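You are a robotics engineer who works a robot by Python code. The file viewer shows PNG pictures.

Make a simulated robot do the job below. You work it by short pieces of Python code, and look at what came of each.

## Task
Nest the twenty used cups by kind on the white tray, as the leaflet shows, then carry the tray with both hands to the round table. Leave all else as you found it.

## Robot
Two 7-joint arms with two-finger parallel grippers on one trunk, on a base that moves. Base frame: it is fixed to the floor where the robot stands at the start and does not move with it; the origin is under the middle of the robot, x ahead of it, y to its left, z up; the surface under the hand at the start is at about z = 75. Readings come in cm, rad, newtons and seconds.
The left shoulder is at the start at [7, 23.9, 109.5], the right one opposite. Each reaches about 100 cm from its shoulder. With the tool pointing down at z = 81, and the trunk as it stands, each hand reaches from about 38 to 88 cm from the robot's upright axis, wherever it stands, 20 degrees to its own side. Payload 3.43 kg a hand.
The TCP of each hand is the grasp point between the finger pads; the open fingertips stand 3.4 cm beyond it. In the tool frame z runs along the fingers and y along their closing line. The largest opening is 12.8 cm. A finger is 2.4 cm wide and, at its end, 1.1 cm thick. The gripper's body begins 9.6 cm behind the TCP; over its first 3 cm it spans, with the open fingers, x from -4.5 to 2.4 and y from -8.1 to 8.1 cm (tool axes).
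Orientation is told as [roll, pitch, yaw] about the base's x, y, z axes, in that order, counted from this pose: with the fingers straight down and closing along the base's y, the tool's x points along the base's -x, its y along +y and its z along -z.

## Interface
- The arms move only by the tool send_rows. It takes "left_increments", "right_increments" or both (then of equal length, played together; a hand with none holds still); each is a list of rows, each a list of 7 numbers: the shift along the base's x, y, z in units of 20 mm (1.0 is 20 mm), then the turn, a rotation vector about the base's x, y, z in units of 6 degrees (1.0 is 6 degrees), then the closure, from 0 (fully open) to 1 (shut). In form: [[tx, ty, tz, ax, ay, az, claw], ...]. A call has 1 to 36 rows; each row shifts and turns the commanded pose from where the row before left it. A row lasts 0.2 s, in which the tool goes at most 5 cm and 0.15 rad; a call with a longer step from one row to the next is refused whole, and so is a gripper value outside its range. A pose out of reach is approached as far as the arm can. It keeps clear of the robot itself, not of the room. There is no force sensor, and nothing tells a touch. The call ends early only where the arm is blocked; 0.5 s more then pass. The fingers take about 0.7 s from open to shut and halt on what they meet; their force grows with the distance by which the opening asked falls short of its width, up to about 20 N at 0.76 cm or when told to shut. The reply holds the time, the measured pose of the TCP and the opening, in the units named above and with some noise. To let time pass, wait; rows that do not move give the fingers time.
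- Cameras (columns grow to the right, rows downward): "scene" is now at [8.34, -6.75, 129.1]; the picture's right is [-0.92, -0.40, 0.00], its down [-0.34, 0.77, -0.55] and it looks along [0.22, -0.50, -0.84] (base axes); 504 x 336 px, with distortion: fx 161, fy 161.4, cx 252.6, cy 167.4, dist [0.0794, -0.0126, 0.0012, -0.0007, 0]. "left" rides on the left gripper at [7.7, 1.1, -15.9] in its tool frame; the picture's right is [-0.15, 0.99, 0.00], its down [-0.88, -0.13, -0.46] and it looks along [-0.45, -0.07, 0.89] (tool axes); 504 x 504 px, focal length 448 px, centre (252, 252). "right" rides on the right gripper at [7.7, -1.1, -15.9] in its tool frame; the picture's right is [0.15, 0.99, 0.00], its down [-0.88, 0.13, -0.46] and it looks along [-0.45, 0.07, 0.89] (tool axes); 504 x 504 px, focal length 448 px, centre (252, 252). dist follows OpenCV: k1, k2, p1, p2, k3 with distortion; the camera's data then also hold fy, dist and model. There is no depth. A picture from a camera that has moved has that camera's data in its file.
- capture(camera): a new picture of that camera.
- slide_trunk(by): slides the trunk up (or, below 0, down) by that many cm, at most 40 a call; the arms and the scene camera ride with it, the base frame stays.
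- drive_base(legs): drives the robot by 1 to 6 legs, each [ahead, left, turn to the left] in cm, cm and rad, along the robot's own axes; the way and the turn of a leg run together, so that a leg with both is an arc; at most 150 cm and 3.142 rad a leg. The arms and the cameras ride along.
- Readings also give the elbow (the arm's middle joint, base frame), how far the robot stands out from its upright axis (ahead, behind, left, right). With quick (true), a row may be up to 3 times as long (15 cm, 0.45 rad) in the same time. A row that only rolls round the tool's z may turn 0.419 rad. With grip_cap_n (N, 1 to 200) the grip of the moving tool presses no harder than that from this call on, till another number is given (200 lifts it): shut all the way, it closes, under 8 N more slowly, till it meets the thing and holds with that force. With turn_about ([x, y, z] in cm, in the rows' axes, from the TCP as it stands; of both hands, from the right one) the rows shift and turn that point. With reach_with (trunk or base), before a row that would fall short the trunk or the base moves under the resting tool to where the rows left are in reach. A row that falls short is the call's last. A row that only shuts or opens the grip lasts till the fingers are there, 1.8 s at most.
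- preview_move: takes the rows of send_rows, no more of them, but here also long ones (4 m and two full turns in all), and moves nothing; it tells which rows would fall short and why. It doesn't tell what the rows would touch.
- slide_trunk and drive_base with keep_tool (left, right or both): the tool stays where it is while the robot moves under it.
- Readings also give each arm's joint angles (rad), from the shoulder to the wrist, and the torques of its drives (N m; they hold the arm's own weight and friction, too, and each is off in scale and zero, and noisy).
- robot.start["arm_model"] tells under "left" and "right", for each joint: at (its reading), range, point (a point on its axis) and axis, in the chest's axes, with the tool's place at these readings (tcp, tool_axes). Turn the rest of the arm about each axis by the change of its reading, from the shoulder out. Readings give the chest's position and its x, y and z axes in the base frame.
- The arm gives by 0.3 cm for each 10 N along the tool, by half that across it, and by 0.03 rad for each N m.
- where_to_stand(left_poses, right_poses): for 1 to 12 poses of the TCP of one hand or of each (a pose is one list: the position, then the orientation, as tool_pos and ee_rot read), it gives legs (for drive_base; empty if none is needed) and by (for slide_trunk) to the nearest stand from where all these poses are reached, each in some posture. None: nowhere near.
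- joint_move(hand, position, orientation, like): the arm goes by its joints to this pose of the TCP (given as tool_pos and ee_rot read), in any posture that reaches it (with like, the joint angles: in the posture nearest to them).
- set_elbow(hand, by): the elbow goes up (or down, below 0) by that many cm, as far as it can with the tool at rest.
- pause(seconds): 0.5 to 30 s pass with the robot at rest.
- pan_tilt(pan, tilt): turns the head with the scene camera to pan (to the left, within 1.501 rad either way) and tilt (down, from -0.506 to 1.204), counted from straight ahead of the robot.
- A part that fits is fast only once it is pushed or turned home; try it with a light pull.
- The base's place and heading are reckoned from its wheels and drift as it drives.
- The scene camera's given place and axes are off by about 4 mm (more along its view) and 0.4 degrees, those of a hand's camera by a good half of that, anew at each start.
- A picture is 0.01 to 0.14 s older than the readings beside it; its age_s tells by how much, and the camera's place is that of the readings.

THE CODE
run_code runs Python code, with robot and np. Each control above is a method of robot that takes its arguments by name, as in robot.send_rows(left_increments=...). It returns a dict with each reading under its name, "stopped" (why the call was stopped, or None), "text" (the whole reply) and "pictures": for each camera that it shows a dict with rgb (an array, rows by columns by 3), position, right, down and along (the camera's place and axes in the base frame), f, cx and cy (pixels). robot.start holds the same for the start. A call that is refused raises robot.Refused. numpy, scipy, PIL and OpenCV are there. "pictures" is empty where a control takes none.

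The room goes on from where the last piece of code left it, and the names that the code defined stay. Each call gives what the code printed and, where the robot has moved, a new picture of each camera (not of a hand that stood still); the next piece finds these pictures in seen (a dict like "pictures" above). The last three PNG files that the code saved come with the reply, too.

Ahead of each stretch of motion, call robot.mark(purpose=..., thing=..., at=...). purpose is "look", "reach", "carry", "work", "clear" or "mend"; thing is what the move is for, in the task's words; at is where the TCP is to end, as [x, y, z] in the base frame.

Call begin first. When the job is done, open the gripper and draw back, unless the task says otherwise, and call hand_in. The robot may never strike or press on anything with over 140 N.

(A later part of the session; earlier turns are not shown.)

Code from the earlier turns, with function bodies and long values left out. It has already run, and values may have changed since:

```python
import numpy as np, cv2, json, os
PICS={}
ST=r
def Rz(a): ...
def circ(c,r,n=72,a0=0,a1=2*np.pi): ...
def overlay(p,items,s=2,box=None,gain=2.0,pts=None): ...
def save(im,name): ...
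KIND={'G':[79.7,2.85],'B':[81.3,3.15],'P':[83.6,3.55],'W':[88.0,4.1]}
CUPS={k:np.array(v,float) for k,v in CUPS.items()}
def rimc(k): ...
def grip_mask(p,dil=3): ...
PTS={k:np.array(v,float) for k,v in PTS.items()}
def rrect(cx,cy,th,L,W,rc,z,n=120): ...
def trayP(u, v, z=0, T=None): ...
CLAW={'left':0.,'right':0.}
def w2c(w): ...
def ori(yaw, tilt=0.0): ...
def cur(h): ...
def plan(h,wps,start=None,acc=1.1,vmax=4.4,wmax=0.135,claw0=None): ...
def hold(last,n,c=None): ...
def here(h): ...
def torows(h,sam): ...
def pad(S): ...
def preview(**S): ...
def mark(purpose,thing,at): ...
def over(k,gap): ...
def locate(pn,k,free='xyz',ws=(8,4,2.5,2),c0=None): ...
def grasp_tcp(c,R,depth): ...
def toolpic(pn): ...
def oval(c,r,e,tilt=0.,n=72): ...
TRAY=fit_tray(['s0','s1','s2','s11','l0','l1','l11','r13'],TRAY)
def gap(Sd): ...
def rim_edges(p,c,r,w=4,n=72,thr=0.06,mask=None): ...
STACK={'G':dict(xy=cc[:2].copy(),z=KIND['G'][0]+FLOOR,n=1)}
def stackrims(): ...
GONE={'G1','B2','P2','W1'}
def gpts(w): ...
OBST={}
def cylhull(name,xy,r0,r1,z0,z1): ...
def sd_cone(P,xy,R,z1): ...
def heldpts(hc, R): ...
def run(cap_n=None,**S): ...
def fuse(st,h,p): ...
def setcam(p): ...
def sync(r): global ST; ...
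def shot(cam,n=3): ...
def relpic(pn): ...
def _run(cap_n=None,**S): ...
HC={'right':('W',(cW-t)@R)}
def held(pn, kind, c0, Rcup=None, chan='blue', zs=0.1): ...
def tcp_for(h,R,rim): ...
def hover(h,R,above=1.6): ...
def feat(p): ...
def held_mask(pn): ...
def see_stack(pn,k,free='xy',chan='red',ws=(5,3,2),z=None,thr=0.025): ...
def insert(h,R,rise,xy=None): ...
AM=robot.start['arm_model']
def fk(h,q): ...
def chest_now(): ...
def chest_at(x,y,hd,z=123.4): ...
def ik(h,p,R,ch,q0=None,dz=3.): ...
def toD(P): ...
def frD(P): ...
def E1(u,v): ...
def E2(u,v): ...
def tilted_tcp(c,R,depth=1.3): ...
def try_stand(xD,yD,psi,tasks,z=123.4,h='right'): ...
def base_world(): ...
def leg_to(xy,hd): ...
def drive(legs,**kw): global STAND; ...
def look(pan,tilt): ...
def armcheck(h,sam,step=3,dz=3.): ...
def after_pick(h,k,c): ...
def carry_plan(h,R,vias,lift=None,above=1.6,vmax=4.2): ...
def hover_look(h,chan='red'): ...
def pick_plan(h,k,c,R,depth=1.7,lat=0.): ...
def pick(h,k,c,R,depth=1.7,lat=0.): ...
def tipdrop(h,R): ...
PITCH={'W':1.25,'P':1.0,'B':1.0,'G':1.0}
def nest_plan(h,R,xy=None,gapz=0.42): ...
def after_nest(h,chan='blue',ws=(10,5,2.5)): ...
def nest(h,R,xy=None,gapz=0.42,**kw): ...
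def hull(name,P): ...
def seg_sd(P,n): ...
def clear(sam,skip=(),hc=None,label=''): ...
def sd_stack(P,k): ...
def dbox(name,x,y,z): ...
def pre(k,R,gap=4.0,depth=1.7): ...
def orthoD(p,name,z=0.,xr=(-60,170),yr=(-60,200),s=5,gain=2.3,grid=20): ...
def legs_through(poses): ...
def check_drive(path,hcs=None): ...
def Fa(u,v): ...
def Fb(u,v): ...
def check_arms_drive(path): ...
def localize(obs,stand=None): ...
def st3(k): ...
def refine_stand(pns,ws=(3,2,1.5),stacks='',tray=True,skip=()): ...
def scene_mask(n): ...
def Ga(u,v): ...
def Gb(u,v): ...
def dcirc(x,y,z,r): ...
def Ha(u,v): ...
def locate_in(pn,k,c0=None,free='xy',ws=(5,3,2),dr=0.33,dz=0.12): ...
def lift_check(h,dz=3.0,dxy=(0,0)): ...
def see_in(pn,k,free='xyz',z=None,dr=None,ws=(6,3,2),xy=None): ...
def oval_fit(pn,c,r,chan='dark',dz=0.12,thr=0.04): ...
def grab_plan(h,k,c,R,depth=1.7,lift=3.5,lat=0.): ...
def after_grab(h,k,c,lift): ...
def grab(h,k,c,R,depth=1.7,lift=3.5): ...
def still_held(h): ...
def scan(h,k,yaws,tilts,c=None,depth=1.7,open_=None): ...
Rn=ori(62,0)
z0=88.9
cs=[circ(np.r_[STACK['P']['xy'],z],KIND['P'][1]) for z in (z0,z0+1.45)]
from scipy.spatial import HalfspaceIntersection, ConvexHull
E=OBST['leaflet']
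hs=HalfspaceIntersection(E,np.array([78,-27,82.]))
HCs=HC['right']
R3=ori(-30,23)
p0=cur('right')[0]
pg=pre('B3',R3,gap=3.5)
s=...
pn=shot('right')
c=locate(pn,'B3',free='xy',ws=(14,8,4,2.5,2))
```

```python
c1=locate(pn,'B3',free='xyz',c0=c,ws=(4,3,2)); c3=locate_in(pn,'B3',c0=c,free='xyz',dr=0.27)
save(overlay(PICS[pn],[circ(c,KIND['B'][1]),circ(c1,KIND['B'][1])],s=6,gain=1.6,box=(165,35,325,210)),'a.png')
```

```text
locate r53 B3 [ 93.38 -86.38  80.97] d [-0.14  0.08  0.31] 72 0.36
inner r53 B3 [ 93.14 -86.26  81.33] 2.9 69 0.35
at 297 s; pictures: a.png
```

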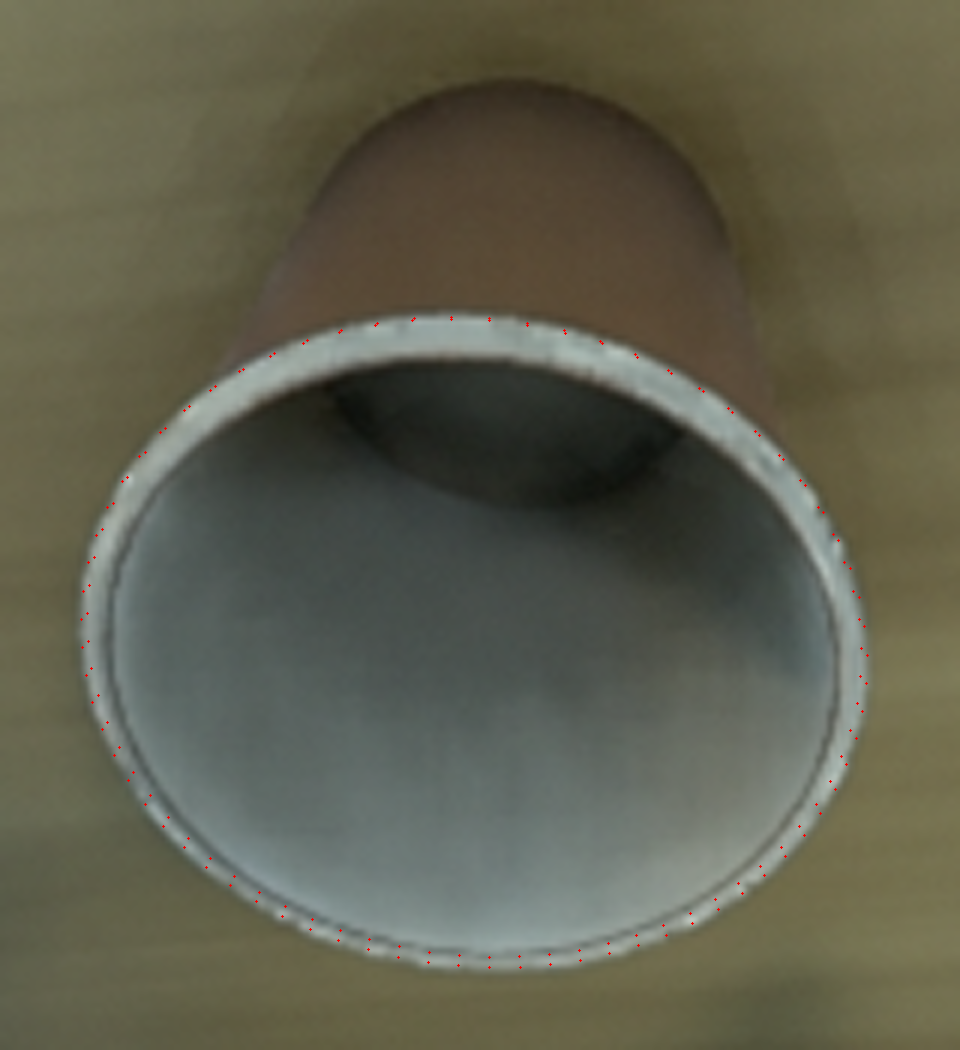

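```python
c=np.array([93.43,-86.41,80.82]); CUPS['B3']=c[:2].copy()
pn=grab('right','B3',c,R3,depth=1.75)
Rn=ori(-3,23); p1=cur('right')[0]; hv=hover('right',Rn)+[-0.4,-0.1,0]
s=plan('right',[dict(p=p1+[-1.5,0.7,5],r=4,R=R3),dict(p=[62,-62,94],r=14),dict(p=[53,-30,95],r=14),dict(p=[45.5,-10,95.5],r=6,R=Rn),dict(p=hv+[-1.6,-0.6,4.5],r=3),dict(p=hv,R=Rn,v=2.2)],vmax=4.2)
clear(s,hc=HC['right'],label='carry'); armcheck('right',s,step=2); r=preview(right=s)
save(overlay(PICS[pn],[],s=2,gain=1.6),'a.png')
```

```text
clearance pick [('B3', 0.7), ('desk', 3.5), ('case', 11.5), ('box', 18.4), ('leaflet', 19.4)]
preview 13 rows: every row is in reach
right t 301.3 pos [ 93.07 -86.12  85.94] err [ 0.2  -0.03  0.1 ] [ 0.007  0.003 -0.001] w 5.64 q [ 1.16  1.39 -1.58  0.85 -1.58  0.87 -2.52] elb [ 49. -78. 119.]
held r54 B [ 0.16 -0.01  1.4   2.88] 58 0.11
from pre-grasp [ 0.2  -0.08  1.67]
width 5.64 asked 4.85
clearance carry [('sW', 1.3), ('sB', 1.4), ('sP', 2.2), ('desk', 4.4), ('sG', 5.5)]
arm right ik err 3.13 arm clearance 7.2 qmin [ 0.25  0.04 -2.56  0.84 -2.22  0.97 -2.55] qmax [ 2.23  1.88 -0.23  2.5  -1.82  1.84 -0.57]
preview 32 rows: right hand would fall short: row 14, 15, 16, 17, 18, 19, 20, 21, 22, 23, 24, 25 (row 14: joint 4 at its end (1 is at the shoulder); short by 2.1 cm and 0.017 rad; another posture of the arm reaches the last pose; with reach_with the robot looks for a place from which the rows are in reach)
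at 301 s; pictures: scene, right, a.png
```

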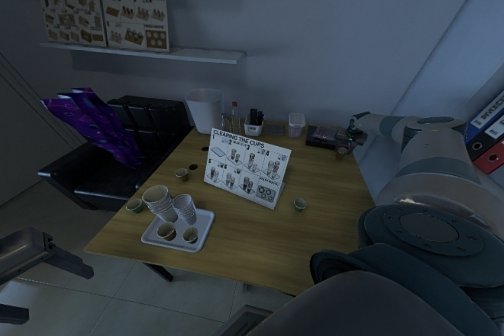

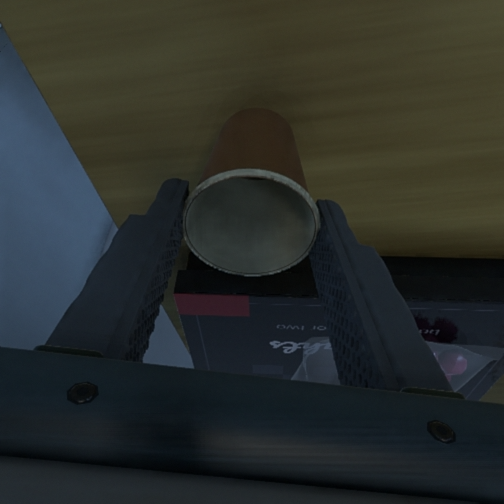

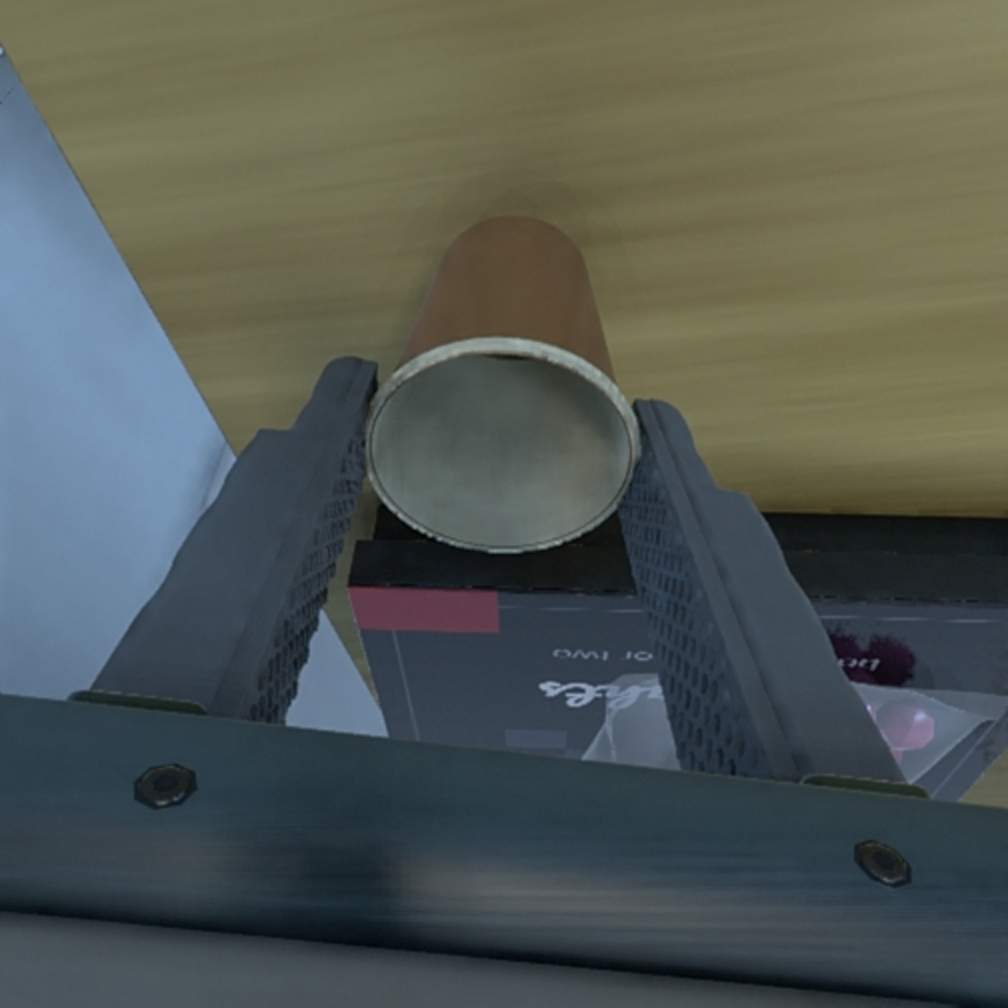

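```python
def bcarry(h,Rstart,Rn,first):
    hv=hover(h,Rn)+[-0.4,-0.1,0]
    return plan(h,first+[dict(p=[60,-40,90.5],r=10),dict(p=[54,-22,92.5],r=10,R=ori(-25,np.degrees(np.arccos(-Rn[2,2])))),dict(p=[45.5,-9,hv[2]+4.5],r=6),dict(p=hv+[-1.8,-0.8,3.8],r=3,R=Rn),dict(p=hv,R=Rn,v=2.2)],vmax=4.2)
s=bcarry('right',R3,Rn,[dict(p=p1+[-1.5,0.7,4],r=4,R=R3),dict(p=[64,-59,90],r=12)])
assert clear(s,hc=HC['right'],label='carry')>1.0; armcheck('right',s,step=2); r=preview(right=s)
```

```text
clearance carry [('leaflet', 0.9), ('sW', 1.3), ('sB', 1.4), ('sP', 2.2), ('G3', 3.7)]
Traceback (most recent call last):
  File "code116", line 5, in <module>
    assert clear(s,hc=HC['right'],label='carry')>1.0; armcheck('right',s,step=2); r=preview(right=s)
           ^^^^^^^^^^^^^^^^^^^^^^^^^^^^^^^^^^^^^^^^^
AssertionError
at 301 s; pictures: none, as the robot has not moved
```

```python
def wr_min(h,s):
    cp,cR=chest_now(); sh=cp+cR@np.array(AM[h]['point'][1]); d=[np.linalg.norm(p-R[:,2]*23.6-sh) for p,R,c in s]; return round(min(d),1),round(max(d),1)
def bcarry(h,Rn,first,a=(57,-42,90.5),ya=-45,yb=-35,xb=(53,-23,92)):
    hv=hover(h,Rn)+[-0.4,-0.1,0]; tl=np.degrees(np.arccos(-Rn[2,2]))
    return plan(h,first+[dict(p=a,r=10,R=ori(ya,tl)),dict(p=xb,r=10,R=ori(yb,tl)),dict(p=[45.5,-9,hv[2]+4.5],r=6),dict(p=hv+[-1.8,-0.8,3.8],r=3,R=Rn),dict(p=hv,R=Rn,v=2.2)],vmax=4.2)
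for a,ya in [((57,-42,90.5),-30),((58,-43,92),-35),((57,-43,90.5),-45),((58,-43,93),-50),((59,-43,95),-50),((60,-43,97),-50)]:
    s=bcarry('right',Rn,[dict(p=p1+[-1.5,0.7,4],r=4,R=R3),dict(p=[64,-62,90.5],r=12)],a,ya,ya+8,(54,-23,max(92,a[2])))
    print(a,ya,len(s),wr_min('right',s),end=' '); clear(s,hc=HC['right'],skip=('sB','sW'))
```

```text
(57, -42, 90.5) -30 31 (np.float64(30.8), np.float64(72.6)) clearance  [('sP', 2.2), ('leaflet', 3.4), ('G3', 4.1), ('desk', 4.4), ('sG', 5.5)]
(58, -43, 92) -35 31 (np.float64(31.5), np.float64(72.6)) clearance  [('sP', 2.2), ('leaflet', 3.4), ('desk', 4.4), ('G3', 4.5), ('sG', 5.5)]
(57, -43, 90.5) -45 31 (np.float64(32.5), np.float64(72.6)) clearance  [('sP', 2.2), ('leaflet', 3.4), ('G3', 4.1), ('desk', 4.4), ('sG', 5.5)]
(58, -43, 93) -50 31 (np.float64(33.1), np.float64(72.6)) clearance  [('sP', 2.2), ('leaflet', 3.6), ('desk', 4.4), ('G3', 4.7), ('sG', 5.5)]
(59, -43, 95) -50 31 (np.float64(33.4), np.float64(72.6)) clearance  [('sP', 2.2), ('leaflet', 3.6), ('desk', 4.4), ('G3', 5.3), ('sG', 5.5)]
(60, -43, 97) -50 31 (np.float64(33.7), np.float64(72.6)) clearance  [('sP', 2.2), ('leaflet', 3.5), ('desk', 4.4), ('sG', 5.5), ('G3', 5.8)]
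at 301 s; pictures: none, as the robot has not moved
```

```python
s=bcarry('right',Rn,[dict(p=p1+[-1.5,0.7,4],r=4,R=R3),dict(p=[64,-62,91.5],r=12)],(58,-43,93),-48,-40,(54,-23,93))
assert clear(s,hc=HC['right'],label='carry')>1.0; armcheck('right',s,step=2)
mark('carry','a brown cup to its stack',s[-1][0]); run(right=s); still_held('right')
pn,c2=hover_look('right',chan='blue'); print(HC)
```

```text
clearance carry [('sW', 1.3), ('sB', 1.4), ('sP', 2.2), ('leaflet', 3.6), ('desk', 4.4)]
arm right ik err 21.1 arm clearance 8.8 qmin [-1.14  1.3  -0.72  0.84 -2.22  0.65 -2.55] qmax [ 0.61  2.56  0.96  2.46 -1.76  1.61 -0.1 ]
preview 31 rows: every row is in reach
right t 308.6 pos [48.95  3.8  89.57] err [0.15 0.01 0.11] [ 0.003 -0.001 -0.001] w 5.63 q [ 1.57  0.01 -1.9   1.71 -1.91  1.53 -0.76] elb [ 54. -23. 122.]
stack r55 B [49.71  3.76 81.05] d [ 0.11 -0.09  0.  ] 13 0.4
{'right': ('B', array([ 0.16014248, -0.01344749,  1.39600828])), 'left': None}
at 309 s; pictures: scene, right, a.png
```

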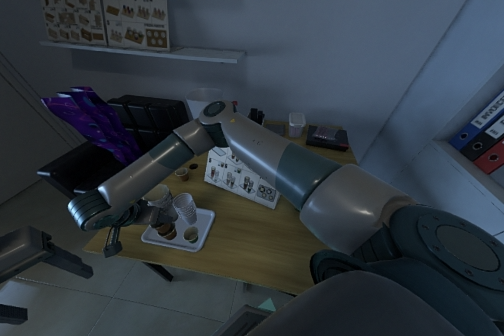

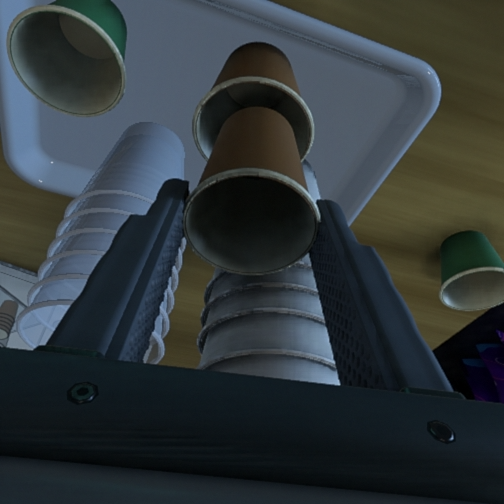

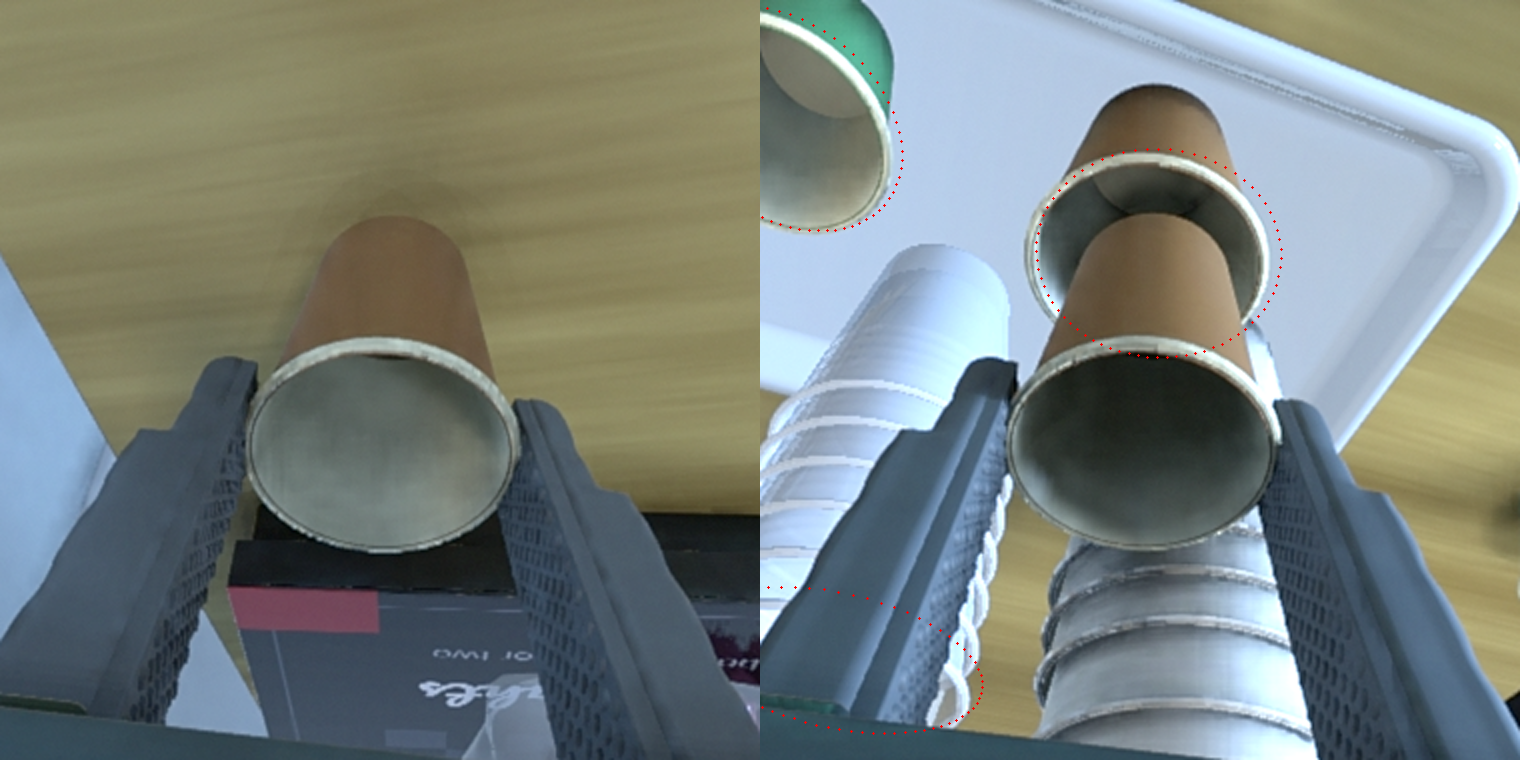

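```python
c2=see_stack(pn,'B',chan='blue',ws=(10,7,4,2)); c3=see_stack(pn,'B',chan='red',ws=(10,7,4,2),free='xyz'); cG=see_stack(pn,'G',chan='blue',ws=(10,7,4,2)); cG2=see_stack(pn,'G',chan='blue',ws=(10,7,4,2),free='xyz')
t,R=cur('right'); hc=t+R@HC['right'][1]; print('held rim',hc)
bot=hc-[0,0,5.46]
save(overlay(PICS[pn],[circ(c2,KIND['B'][1]),circ(hc,2.9),circ(bot,2.0),circ(np.r_[c2[:2],75.53],2.0)],s=4,box=(170,25,335,290),gain=1.6),'a.png')
```

```text
stack r55 B [49.75  3.55 81.05] d [ 0.15 -0.3   0.  ] 29 0.2
stack r55 B [50.16  3.64 80.34] d [ 0.56 -0.21 -0.71] 30 0.41
stack r55 G [47.76 -5.75 79.88] d [ 0.16 -0.03  0.  ] 25 0.47
stack r55 G [48.1  -6.26 79.02] d [ 0.5  -0.54 -0.86] 51 0.44
held rim [49.35129377  3.76416899 88.21952996]
at 309 s; pictures: a.png
```

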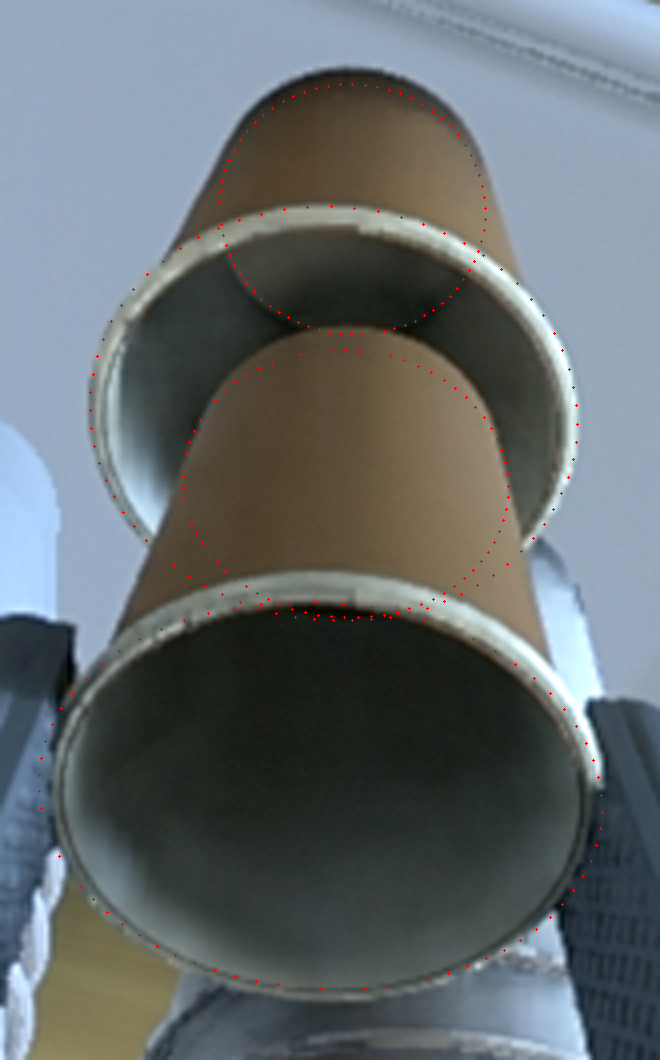

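```python
BXY=np.array([49.7,3.58])
pn,c2,im=nest('right',Rn,xy=BXY,gapz=0.3)
z0=81.05
cs=[circ(np.r_[BXY,z],KIND['B'][1]) for z in (z0,z0+1.43)]
save(np.hstack([overlay(PICS[pn],[],s=4,box=(160,80,345,300),gain=1.5),overlay(PICS[pn],cs,s=4,box=(160,80,345,300),gain=1.5)]),'a.png')
```

```text
clearance nest [('sW', 0.8), ('sP', 1.3), ('sG', 2.3), ('desk', 2.9), ('G2', 15.6)]
preview 8 rows: every row is in reach
right t 310.4 pos [49.29  3.68 84.8 ] err [-0.02  0.06 -0.15] [-0.002 -0.001 -0.003] w 7.52 q [ 1.5  -0.   -1.95  1.66 -1.97  1.48 -0.76] elb [ 54. -23. 119.]
stack r56 B [50.23  3.61 81.72] d [ 0.63 -0.24 -0.76] 46 0.4
rise 0.67
at 310 s; pictures: scene, right, a.png
```

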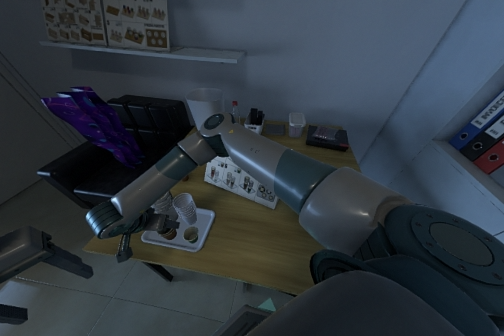

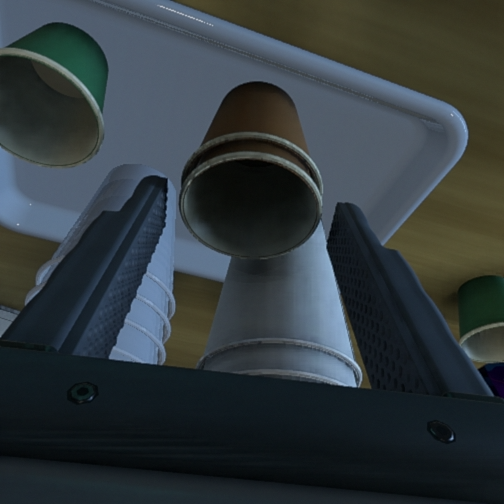

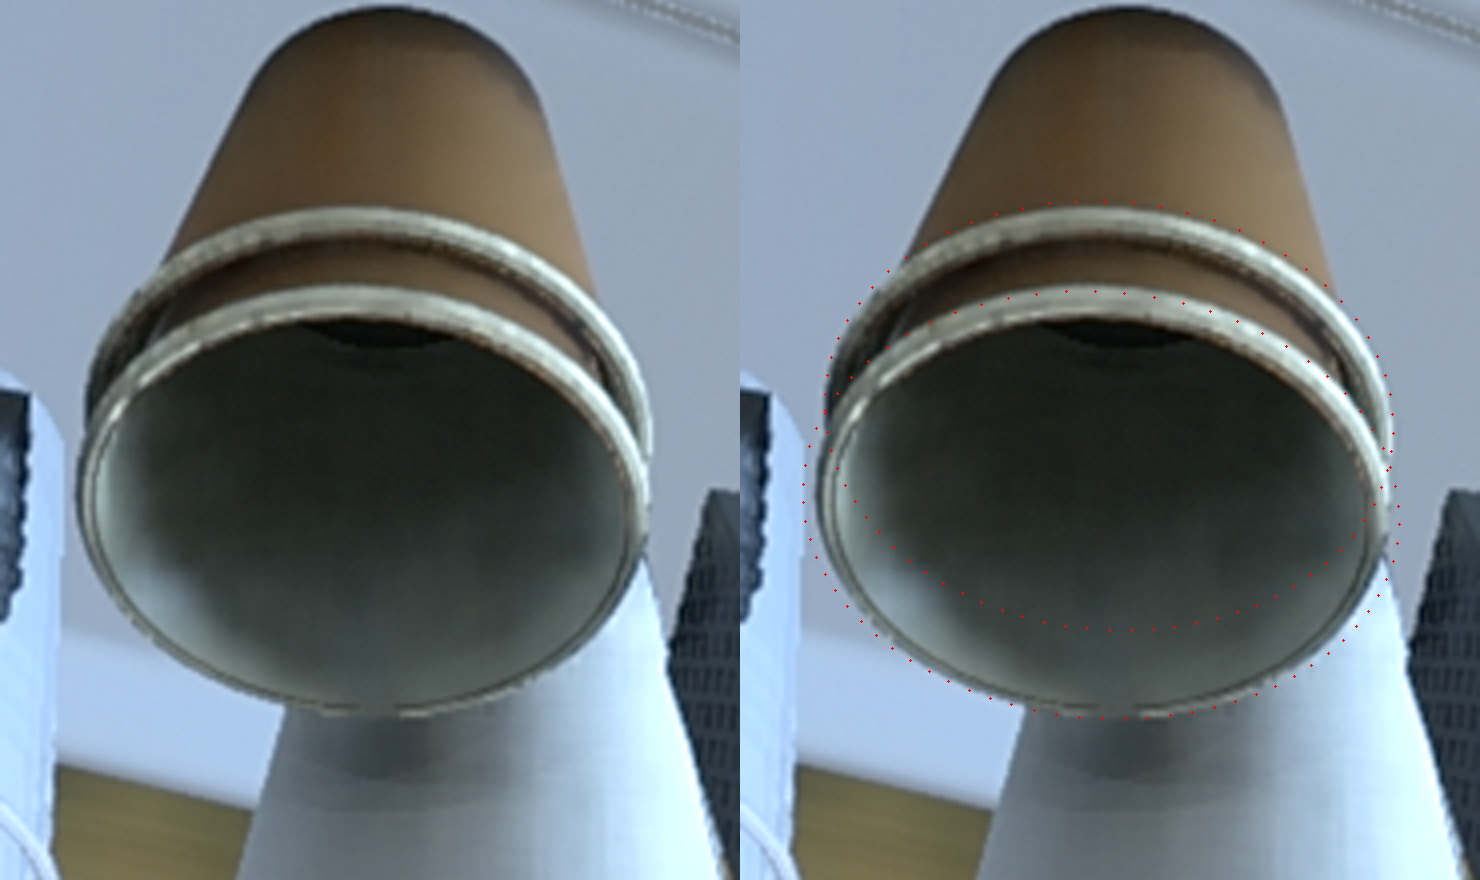

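```python
STACK['B']['z']=82.4; STACK['B']['xy']=np.array([49.68,3.66])
def armclear_pts(elb,wr,shp):
    P=np.vstack([np.linspace(elb,wr,16),np.linspace(shp,elb,8)]); rad=np.r_[np.linspace(7,5.5,16),[7.5]*8]
    return {n:round(float((seg_sd(P,n)-rad).min()),1) for n in ('leaflet',)}
cp,cR=chest_now(); sh=cp+cR@np.array(AM['right']['point'][1]); print(sh)
R4=ori(-8,11); c=rimc('B4')[0]+[-0.4,-0.5,0]; t=tilted_tcp(c,R4,1.7)
for dz in (3,8,12,16):
    q,e,pts=ik('right',t,R4,chest_now(),np.array([1.16,1.39,-1.58,0.85,-1.58,0.87,-2.52]),dz)
    print(dz,round(e,2),np.round(q,2),'elb',np.round(pts[3],1),'wr',np.round(pts[5],1),armclear_pts(pts[3],pts[5],sh))
p0=cur('right')[0]; pg=pre('B4',R4,gap=3.5)+[-0.3,-0.4,0]
s=plan('right',[dict(p=p0+[-1.8,0,4.2],r=2.5,R=Rn,c=CLAW['right']),dict(p=[45,-2,94],r=4),dict(p=[48,-12,97],r=6),dict(p=[57,-27,98],r=10,R=ori(-25,8)),dict(p=[61,-61,98],r=12,R=ori(-20,4)),dict(p=[88,-63,97],r=10),dict(p=pg+[-0.5,-2,4],r=4,R=R4),dict(p=pg,R=R4,c=w2c(8.5))],vmax=4.3)
print(len(s),wr_min('right',s)); clear(s,label='to B4',skip=('sB',)); clear(s[:6]); r=preview(right=s)
```

```text
[ 22.40516687 -47.48223606 123.338647  ]
3 0.0 [ 1.09  0.81 -1.01  0.72 -2.03  1.29 -2.58] elb [ 62.3 -56.9 110.4] wr [ 94.2 -46.7 105.5] {'leaflet': 1.8}
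8 0.0 [ 1.24  0.85 -1.44  0.72 -1.73  1.17 -2.54] elb [ 63.1 -57.3 113.8] wr [ 94.2 -46.7 105.5] {'leaflet': 3.7}
12 0.0 [ 1.41  0.83 -1.92  0.72 -1.4   1.02 -2.54] elb [ 64.  -56.4 117.3] wr [ 94.2 -46.7 105.5] {'leaflet': 5.3}
16 0.0 [ 1.51  0.8  -2.23  0.72 -1.14  0.93 -2.58] elb [ 64.5 -55.1 119.4] wr [ 94.2 -46.7 105.5] {'leaflet': 6.2}
32 (np.float64(34.7), np.float64(73.0))
clearance to B4 [('sP', 1.5), ('sW', 2.1), ('sG', 2.5), ('B4', 3.3), ('leaflet', 5.9)]
clearance  [('sB', 0.6), ('sP', 1.5), ('sW', 2.1), ('sG', 2.5), ('desk', 6.5)]
preview 32 rows: every row is in reach
at 310 s; pictures: scene
```

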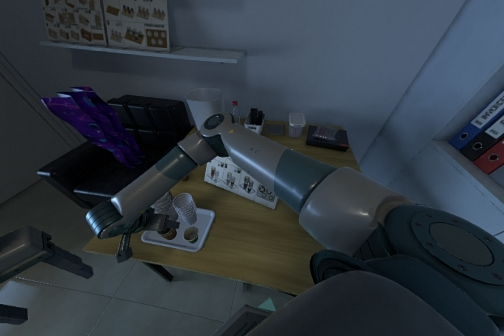

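```python
mark('reach','a used brown cup',pg); run(right=s)
pn=shot('right'); c=locate(pn,'B4',free='xy',ws=(14,8,4,2.5,2)); c1=locate(pn,'B4',free='xyz',c0=c,ws=(4,3,2))
def arm_now(h):
    cp,cR=chest_now(); pts=fk(h,ST[h+'_joint angles'])[2]@cR.T+cp; return pts
pts=arm_now('right'); print(np.round(pts[[1,3,5]],1),armclear_pts(pts[3],pts[5],pts[1]),armclear_pts(pts[3]-[0,0,4],pts[5]-[0,0,5.3],pts[1]))
save(overlay(PICS[pn],[circ(*rimc('B4')),circ(c,KIND['B'][1])],s=2,gain=1.6),'a.png')
```

```text
preview 32 rows: every row is in reach
right t 318.4 pos [ 98.65 -47.37  87.54] err [-0.08 -0.12  0.02] [0.001 0.003 0.002] w 8.62 q [ 1.48  0.91 -1.83  0.86 -1.52  1.13 -2.46] elb [ 60. -60. 120.]
locate r57 B4 [ 99.09 -47.42  80.66] d [-0.26 -0.52  0.  ] 72 0.24
locate r57 B4 [ 99.02 -47.42  80.82] d [-0.07 -0.    0.16] 72 0.2
[[ 22.6 -47.7 123.6]
 [ 63.8 -59.4 120.2]
 [ 93.8 -46.8 111.1]] {'leaflet': 7.1} {'leaflet': 5.5}
at 318 s; pictures: scene, right, a.png
```

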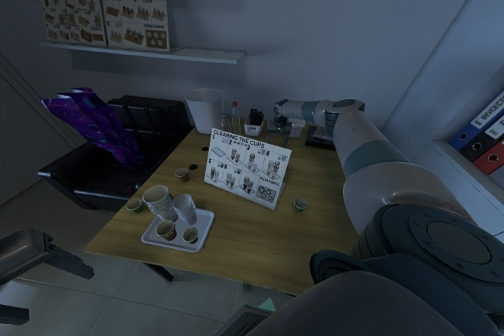

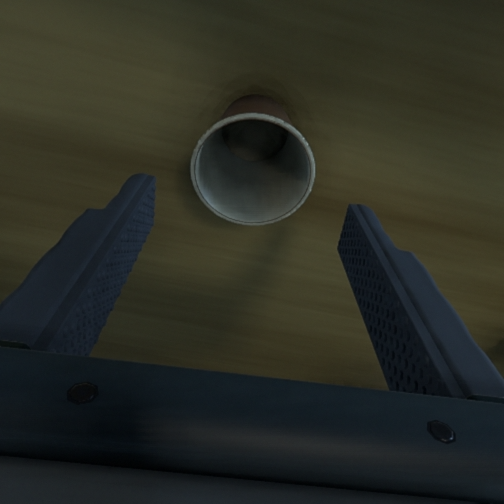

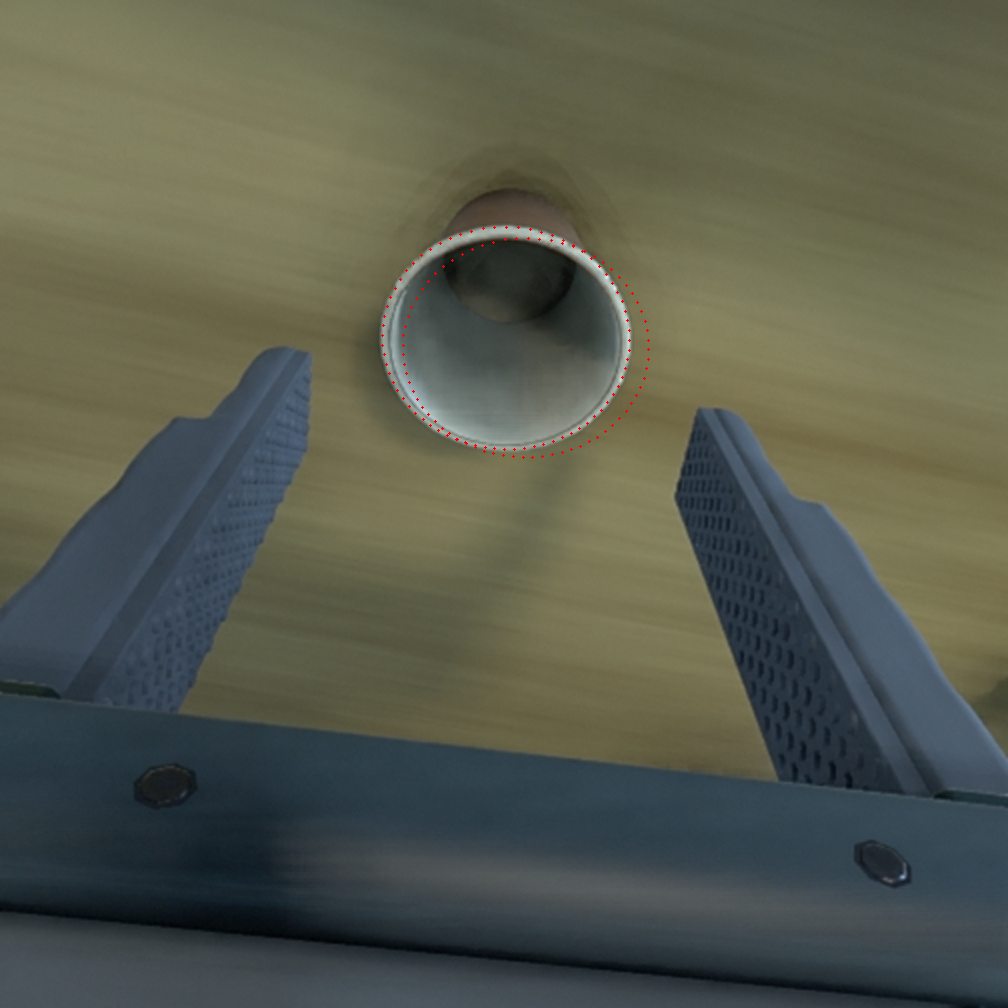

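```python
c=np.array([99.06,-47.42,80.74]); CUPS['B4']=c[:2].copy()
pn=grab('right','B4',c,R4,depth=1.7)
Rn=ori(-3,11); p1=cur('right')[0]
s=bcarry('right',Rn,[dict(p=p1+[-0.5,-2.5,6],r=4,R=R4),dict(p=[88,-64,93],r=10),dict(p=[62,-63,93],r=12)],(56.5,-43,93),-30,-25,(53.5,-23,94))
print(len(s),wr_min('right',s)); assert clear(s,hc=HC['right'],label='carry')>1.0
mark('carry','a brown cup to its stack',s[-1][0]); run(right=s); still_held('right')
pn,c2=hover_look('right',chan='blue'); c2=see_stack(pn,'B',chan='blue',ws=(10,7,4,2)); c3=see_stack(pn,'B',chan='blue',ws=(10,7,4,2),free='xyz'); cG=see_stack(pn,'G',chan='blue',ws=(10,7,4,2))
```

```text
clearance pick [('B4', 0.7), ('desk', 3.6), ('leaflet', 7.0), ('case', 15.1), ('holder', 19.3)]
preview 13 rows: every row is in reach
right t 322.8 pos [ 98.72 -47.31  85.91] err [-0.02  0.06 -0.  ] [ 0.001 -0.002  0.002] w 5.51 q [ 1.44  0.9  -1.82  0.84 -1.52  1.1  -2.47] elb [ 60. -60. 119.]
held r58 B [-0.09  0.02  1.69  2.92] 56 0.15
from pre-grasp [-0.03 -0.06  1.7 ]
width 5.51 asked 4.85
33 (np.float64(31.9), np.float64(72.9))
clearance carry [('sW', 1.2), ('sB', 1.4), ('sP', 2.6), ('desk', 4.1), ('leaflet', 5.3)]
preview 33 rows: every row is in reach
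right t 330.8 pos [48.77  3.44 91.03] err [-0.1  -0.12 -0.06] [-0.001 -0.002  0.   ] w 5.48 q [ 1.54  0.1  -1.78  1.69 -1.79  1.48 -0.91] elb [ 56. -27. 122.]
stack r59 B [49.63  3.6  82.4 ] d [-0.05 -0.06  0.  ] 29 0.33
stack r59 B [49.63  3.6  82.4 ] d [-0.05 -0.06  0.  ] 29 0.34
stack r59 B [49.72  3.62 82.15] d [ 0.04 -0.04 -0.25] 31 0.24
stack r59 G [47.65 -5.65 79.88] d [0.05 0.07 0.  ] 21 0.47
at 331 s; pictures: scene, right, a.png
```

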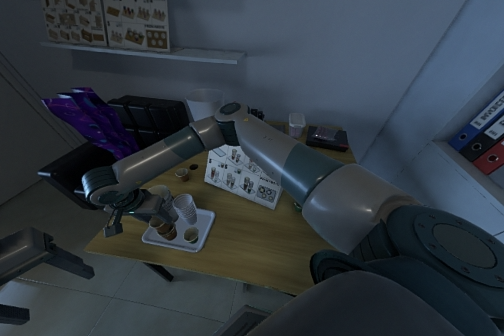

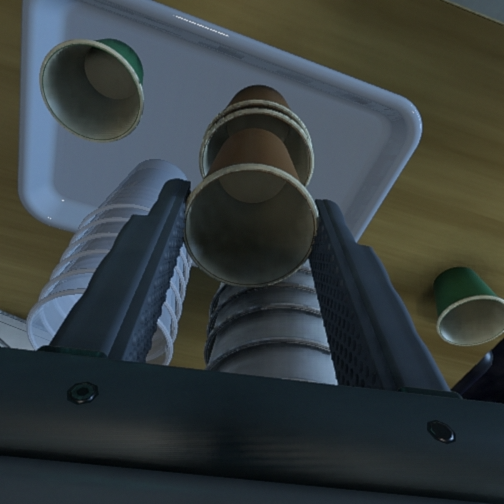

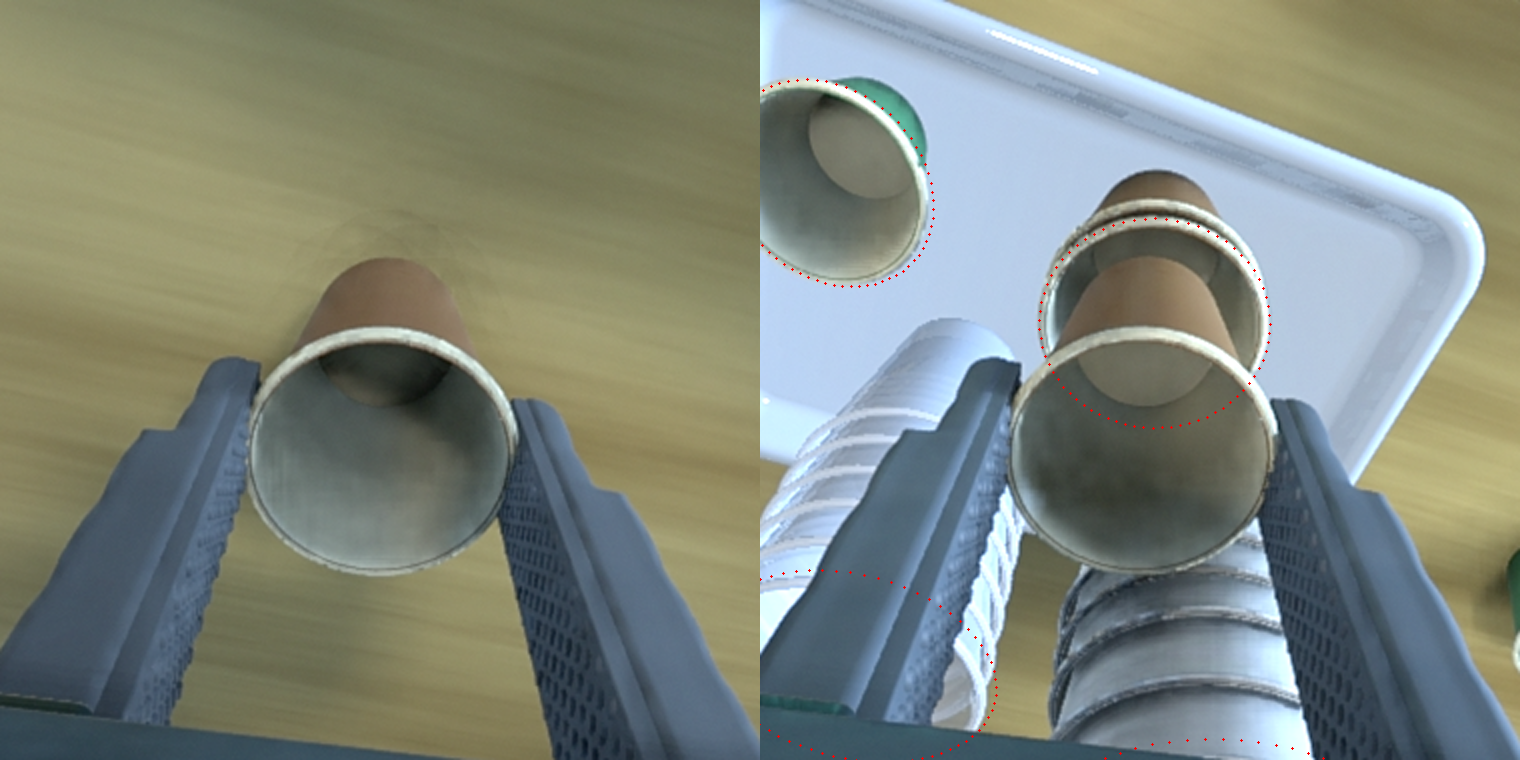

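```python
BXY=np.array([49.62,3.62]); STACK['B']['z']=82.35
pn,c2,im=nest('right',Rn,xy=BXY,gapz=0.3)
z0=82.35
cs=[circ(np.r_[BXY,z],KIND['B'][1]) for z in (z0,z0+1.35)]
save(np.hstack([overlay(PICS[pn],[],s=4,box=(160,90,345,300),gain=1.5),overlay(PICS[pn],cs,s=4,box=(160,90,345,300),gain=1.5)]),'a.png')
```

```text
clearance nest [('sW', 0.9), ('sP', 1.8), ('sG', 3.1), ('desk', 3.9), ('G2', 16.2)]
preview 8 rows: every row is in reach
right t 332.7 pos [49.26  3.74 86.27] err [0.05 0.12 0.05] [-0.003 -0.001  0.001] w 7.58 q [ 1.47  0.09 -1.82  1.62 -1.85  1.43 -0.93] elb [ 56. -26. 118.]
stack r60 B [49.99  3.63 83.23] d [ 0.31 -0.03 -0.55] 46 0.43
rise 0.88
at 333 s; pictures: scene, right, a.png
```

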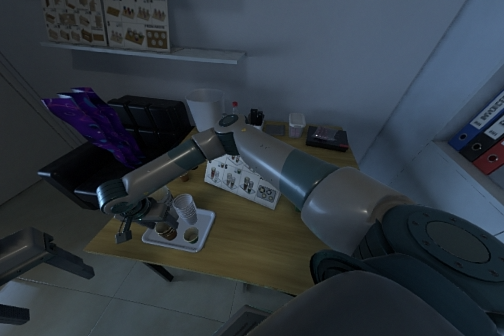

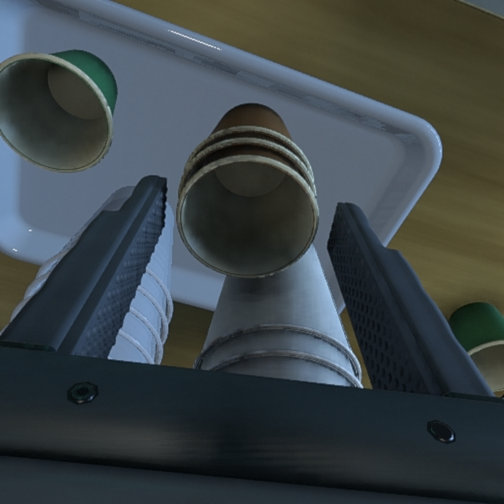

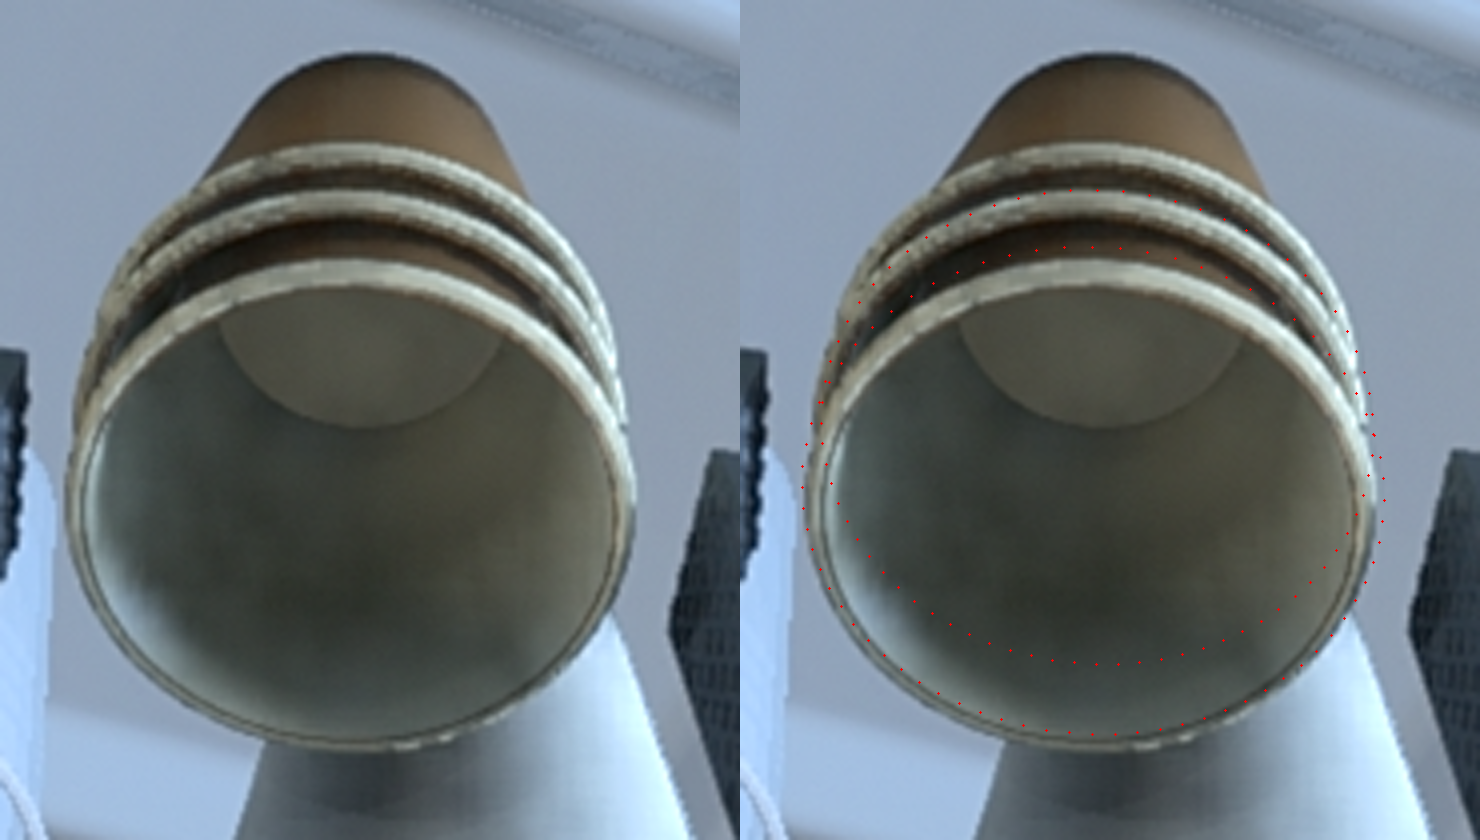

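```python
STACK['B']['z']=83.75; STACK['B']['xy']=np.array([49.7,3.68]); PITCH['B']=1.35
b,h0=base_world(); p0=cur('right')[0]
park=np.r_[b+Rz(h0)[:2,:2]@np.array([43,-20]),102.5]; Rk=ori(np.degrees(h0)-15)
s=plan('right',[dict(p=p0+[-1.5,0,4.2],r=2.5,R=Rn,c=CLAW['right']),dict(p=[46,-1,97],r=5),dict(p=park,R=Rk,c=w2c(8.0))],vmax=4.2)
print(park,wr_min('right',s)); assert clear(s,label='park',skip=('sB',))>1.0; clear(s[:5])
mark('clear','the brown stack',park); run(right=s)
legs,path=legs_through([(6,30,-45),(21,69,-92)]); print(np.round(legs,2)); check_drive(path); check_arms_drive(path)
```

```text
[ 50.93108352 -25.66390021 102.5       ] (np.float64(36.0), np.float64(57.8))
clearance park [('sP', 1.9), ('sW', 2.6), ('sG', 3.7), ('desk', 8.0), ('G2', 16.3)]
clearance  [('sB', 0.6), ('sP', 1.9), ('sW', 2.6), ('sG', 3.7), ('desk', 8.0)]
preview 13 rows: every row is in reach
right t 336.4 pos [ 50.9  -25.73 102.5 ] err [-0.03 -0.06 -0.  ] [ 0.002  0.    -0.001] w 7.99 q [ 1.71  0.84 -1.64  2.38 -1.48  1.53 -1.35] elb [ 61. -57. 127.]
[[ -5.35  66.59  -1.56]
 [-31.67  29.06  -0.82]]
{'leg': 5.2, 'legR': 24.0, 'armchair': 25.5, 'chair': 5.7, 'rack': 30.0, 'round': 7.7}
clearance left [('sW', 5.9), ('sP', 9.0), ('sB', 15.3), ('sG', 19.6), ('G2', 21.7)]
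  elbow z 127 to vases 77 to bin 67 min y 32 to rack 67
clearance right [('sP', 17.6), ('leaflet', 21.5), ('sG', 22.8), ('desk', 23.9), ('sW', 24.4)]
  elbow z 127 to vases 155 to bin 101 min y -55 to rack 69
arm left [('displaylegs', 13.3), ('leaflet', 22.5), ('bin', 38.5)]
arm right [('leaflet', 9.4), ('desk', 39.7), ('case', 43.2)]
at 336 s; pictures: scene, right
```

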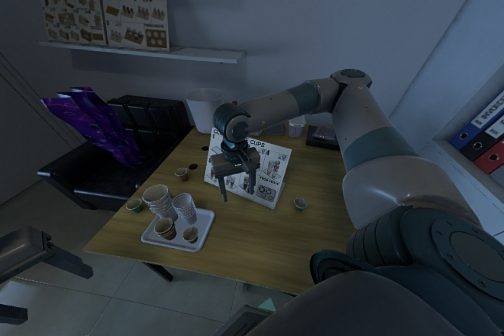

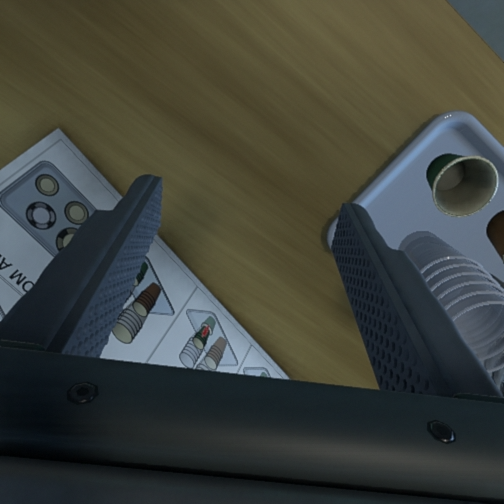

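```python
legs,path=legs_through([(4.5,31,-45),(20,70.5,-92)]); check_drive(path); check_arms_drive(path)
mark('reach','the brown cups on the left of the desk',np.r_[CUPS['B1'],88])
r=drive(legs)
look(0.45,0.7)
sn=shot('scene',4)
items=[circ(*rimc(k)) for k in CUPS if k not in GONE]+stackrims()+[rrect(*TRAY)]+[np.array([v]) for v in PTS.values()]
save(overlay(PICS[sn],items,s=3,gain=2.0),'a.png'); print(sn)
```

```text
{'leg': 7.0, 'legR': 24.0, 'armchair': 26.5, 'chair': 5.8, 'rack': 28.3, 'round': 7.6}
clearance left [('sW', 5.9), ('sP', 9.5), ('sB', 15.3), ('sG', 19.8), ('G2', 21.6)]
  elbow z 127 to vases 77 to bin 68 min y 33 to rack 67
clearance right [('sP', 17.7), ('leaflet', 21.5), ('sG', 22.8), ('desk', 23.9), ('sW', 24.4)]
  elbow z 127 to vases 155 to bin 101 min y -55 to rack 67
arm left [('displaylegs', 13.4), ('leaflet', 23.7), ('bin', 39.5)]
arm right [('leaflet', 9.4), ('desk', 39.7), ('case', 43.2)]
t 343.4 stopped None base D [23.1 71.2] psi -97.2 odo [36.65, 64.53, -1.934] stands out [47.6, 29.9, 63.3, 60.9]
s31
at 345 s; pictures: scene, right, left, a.png
```

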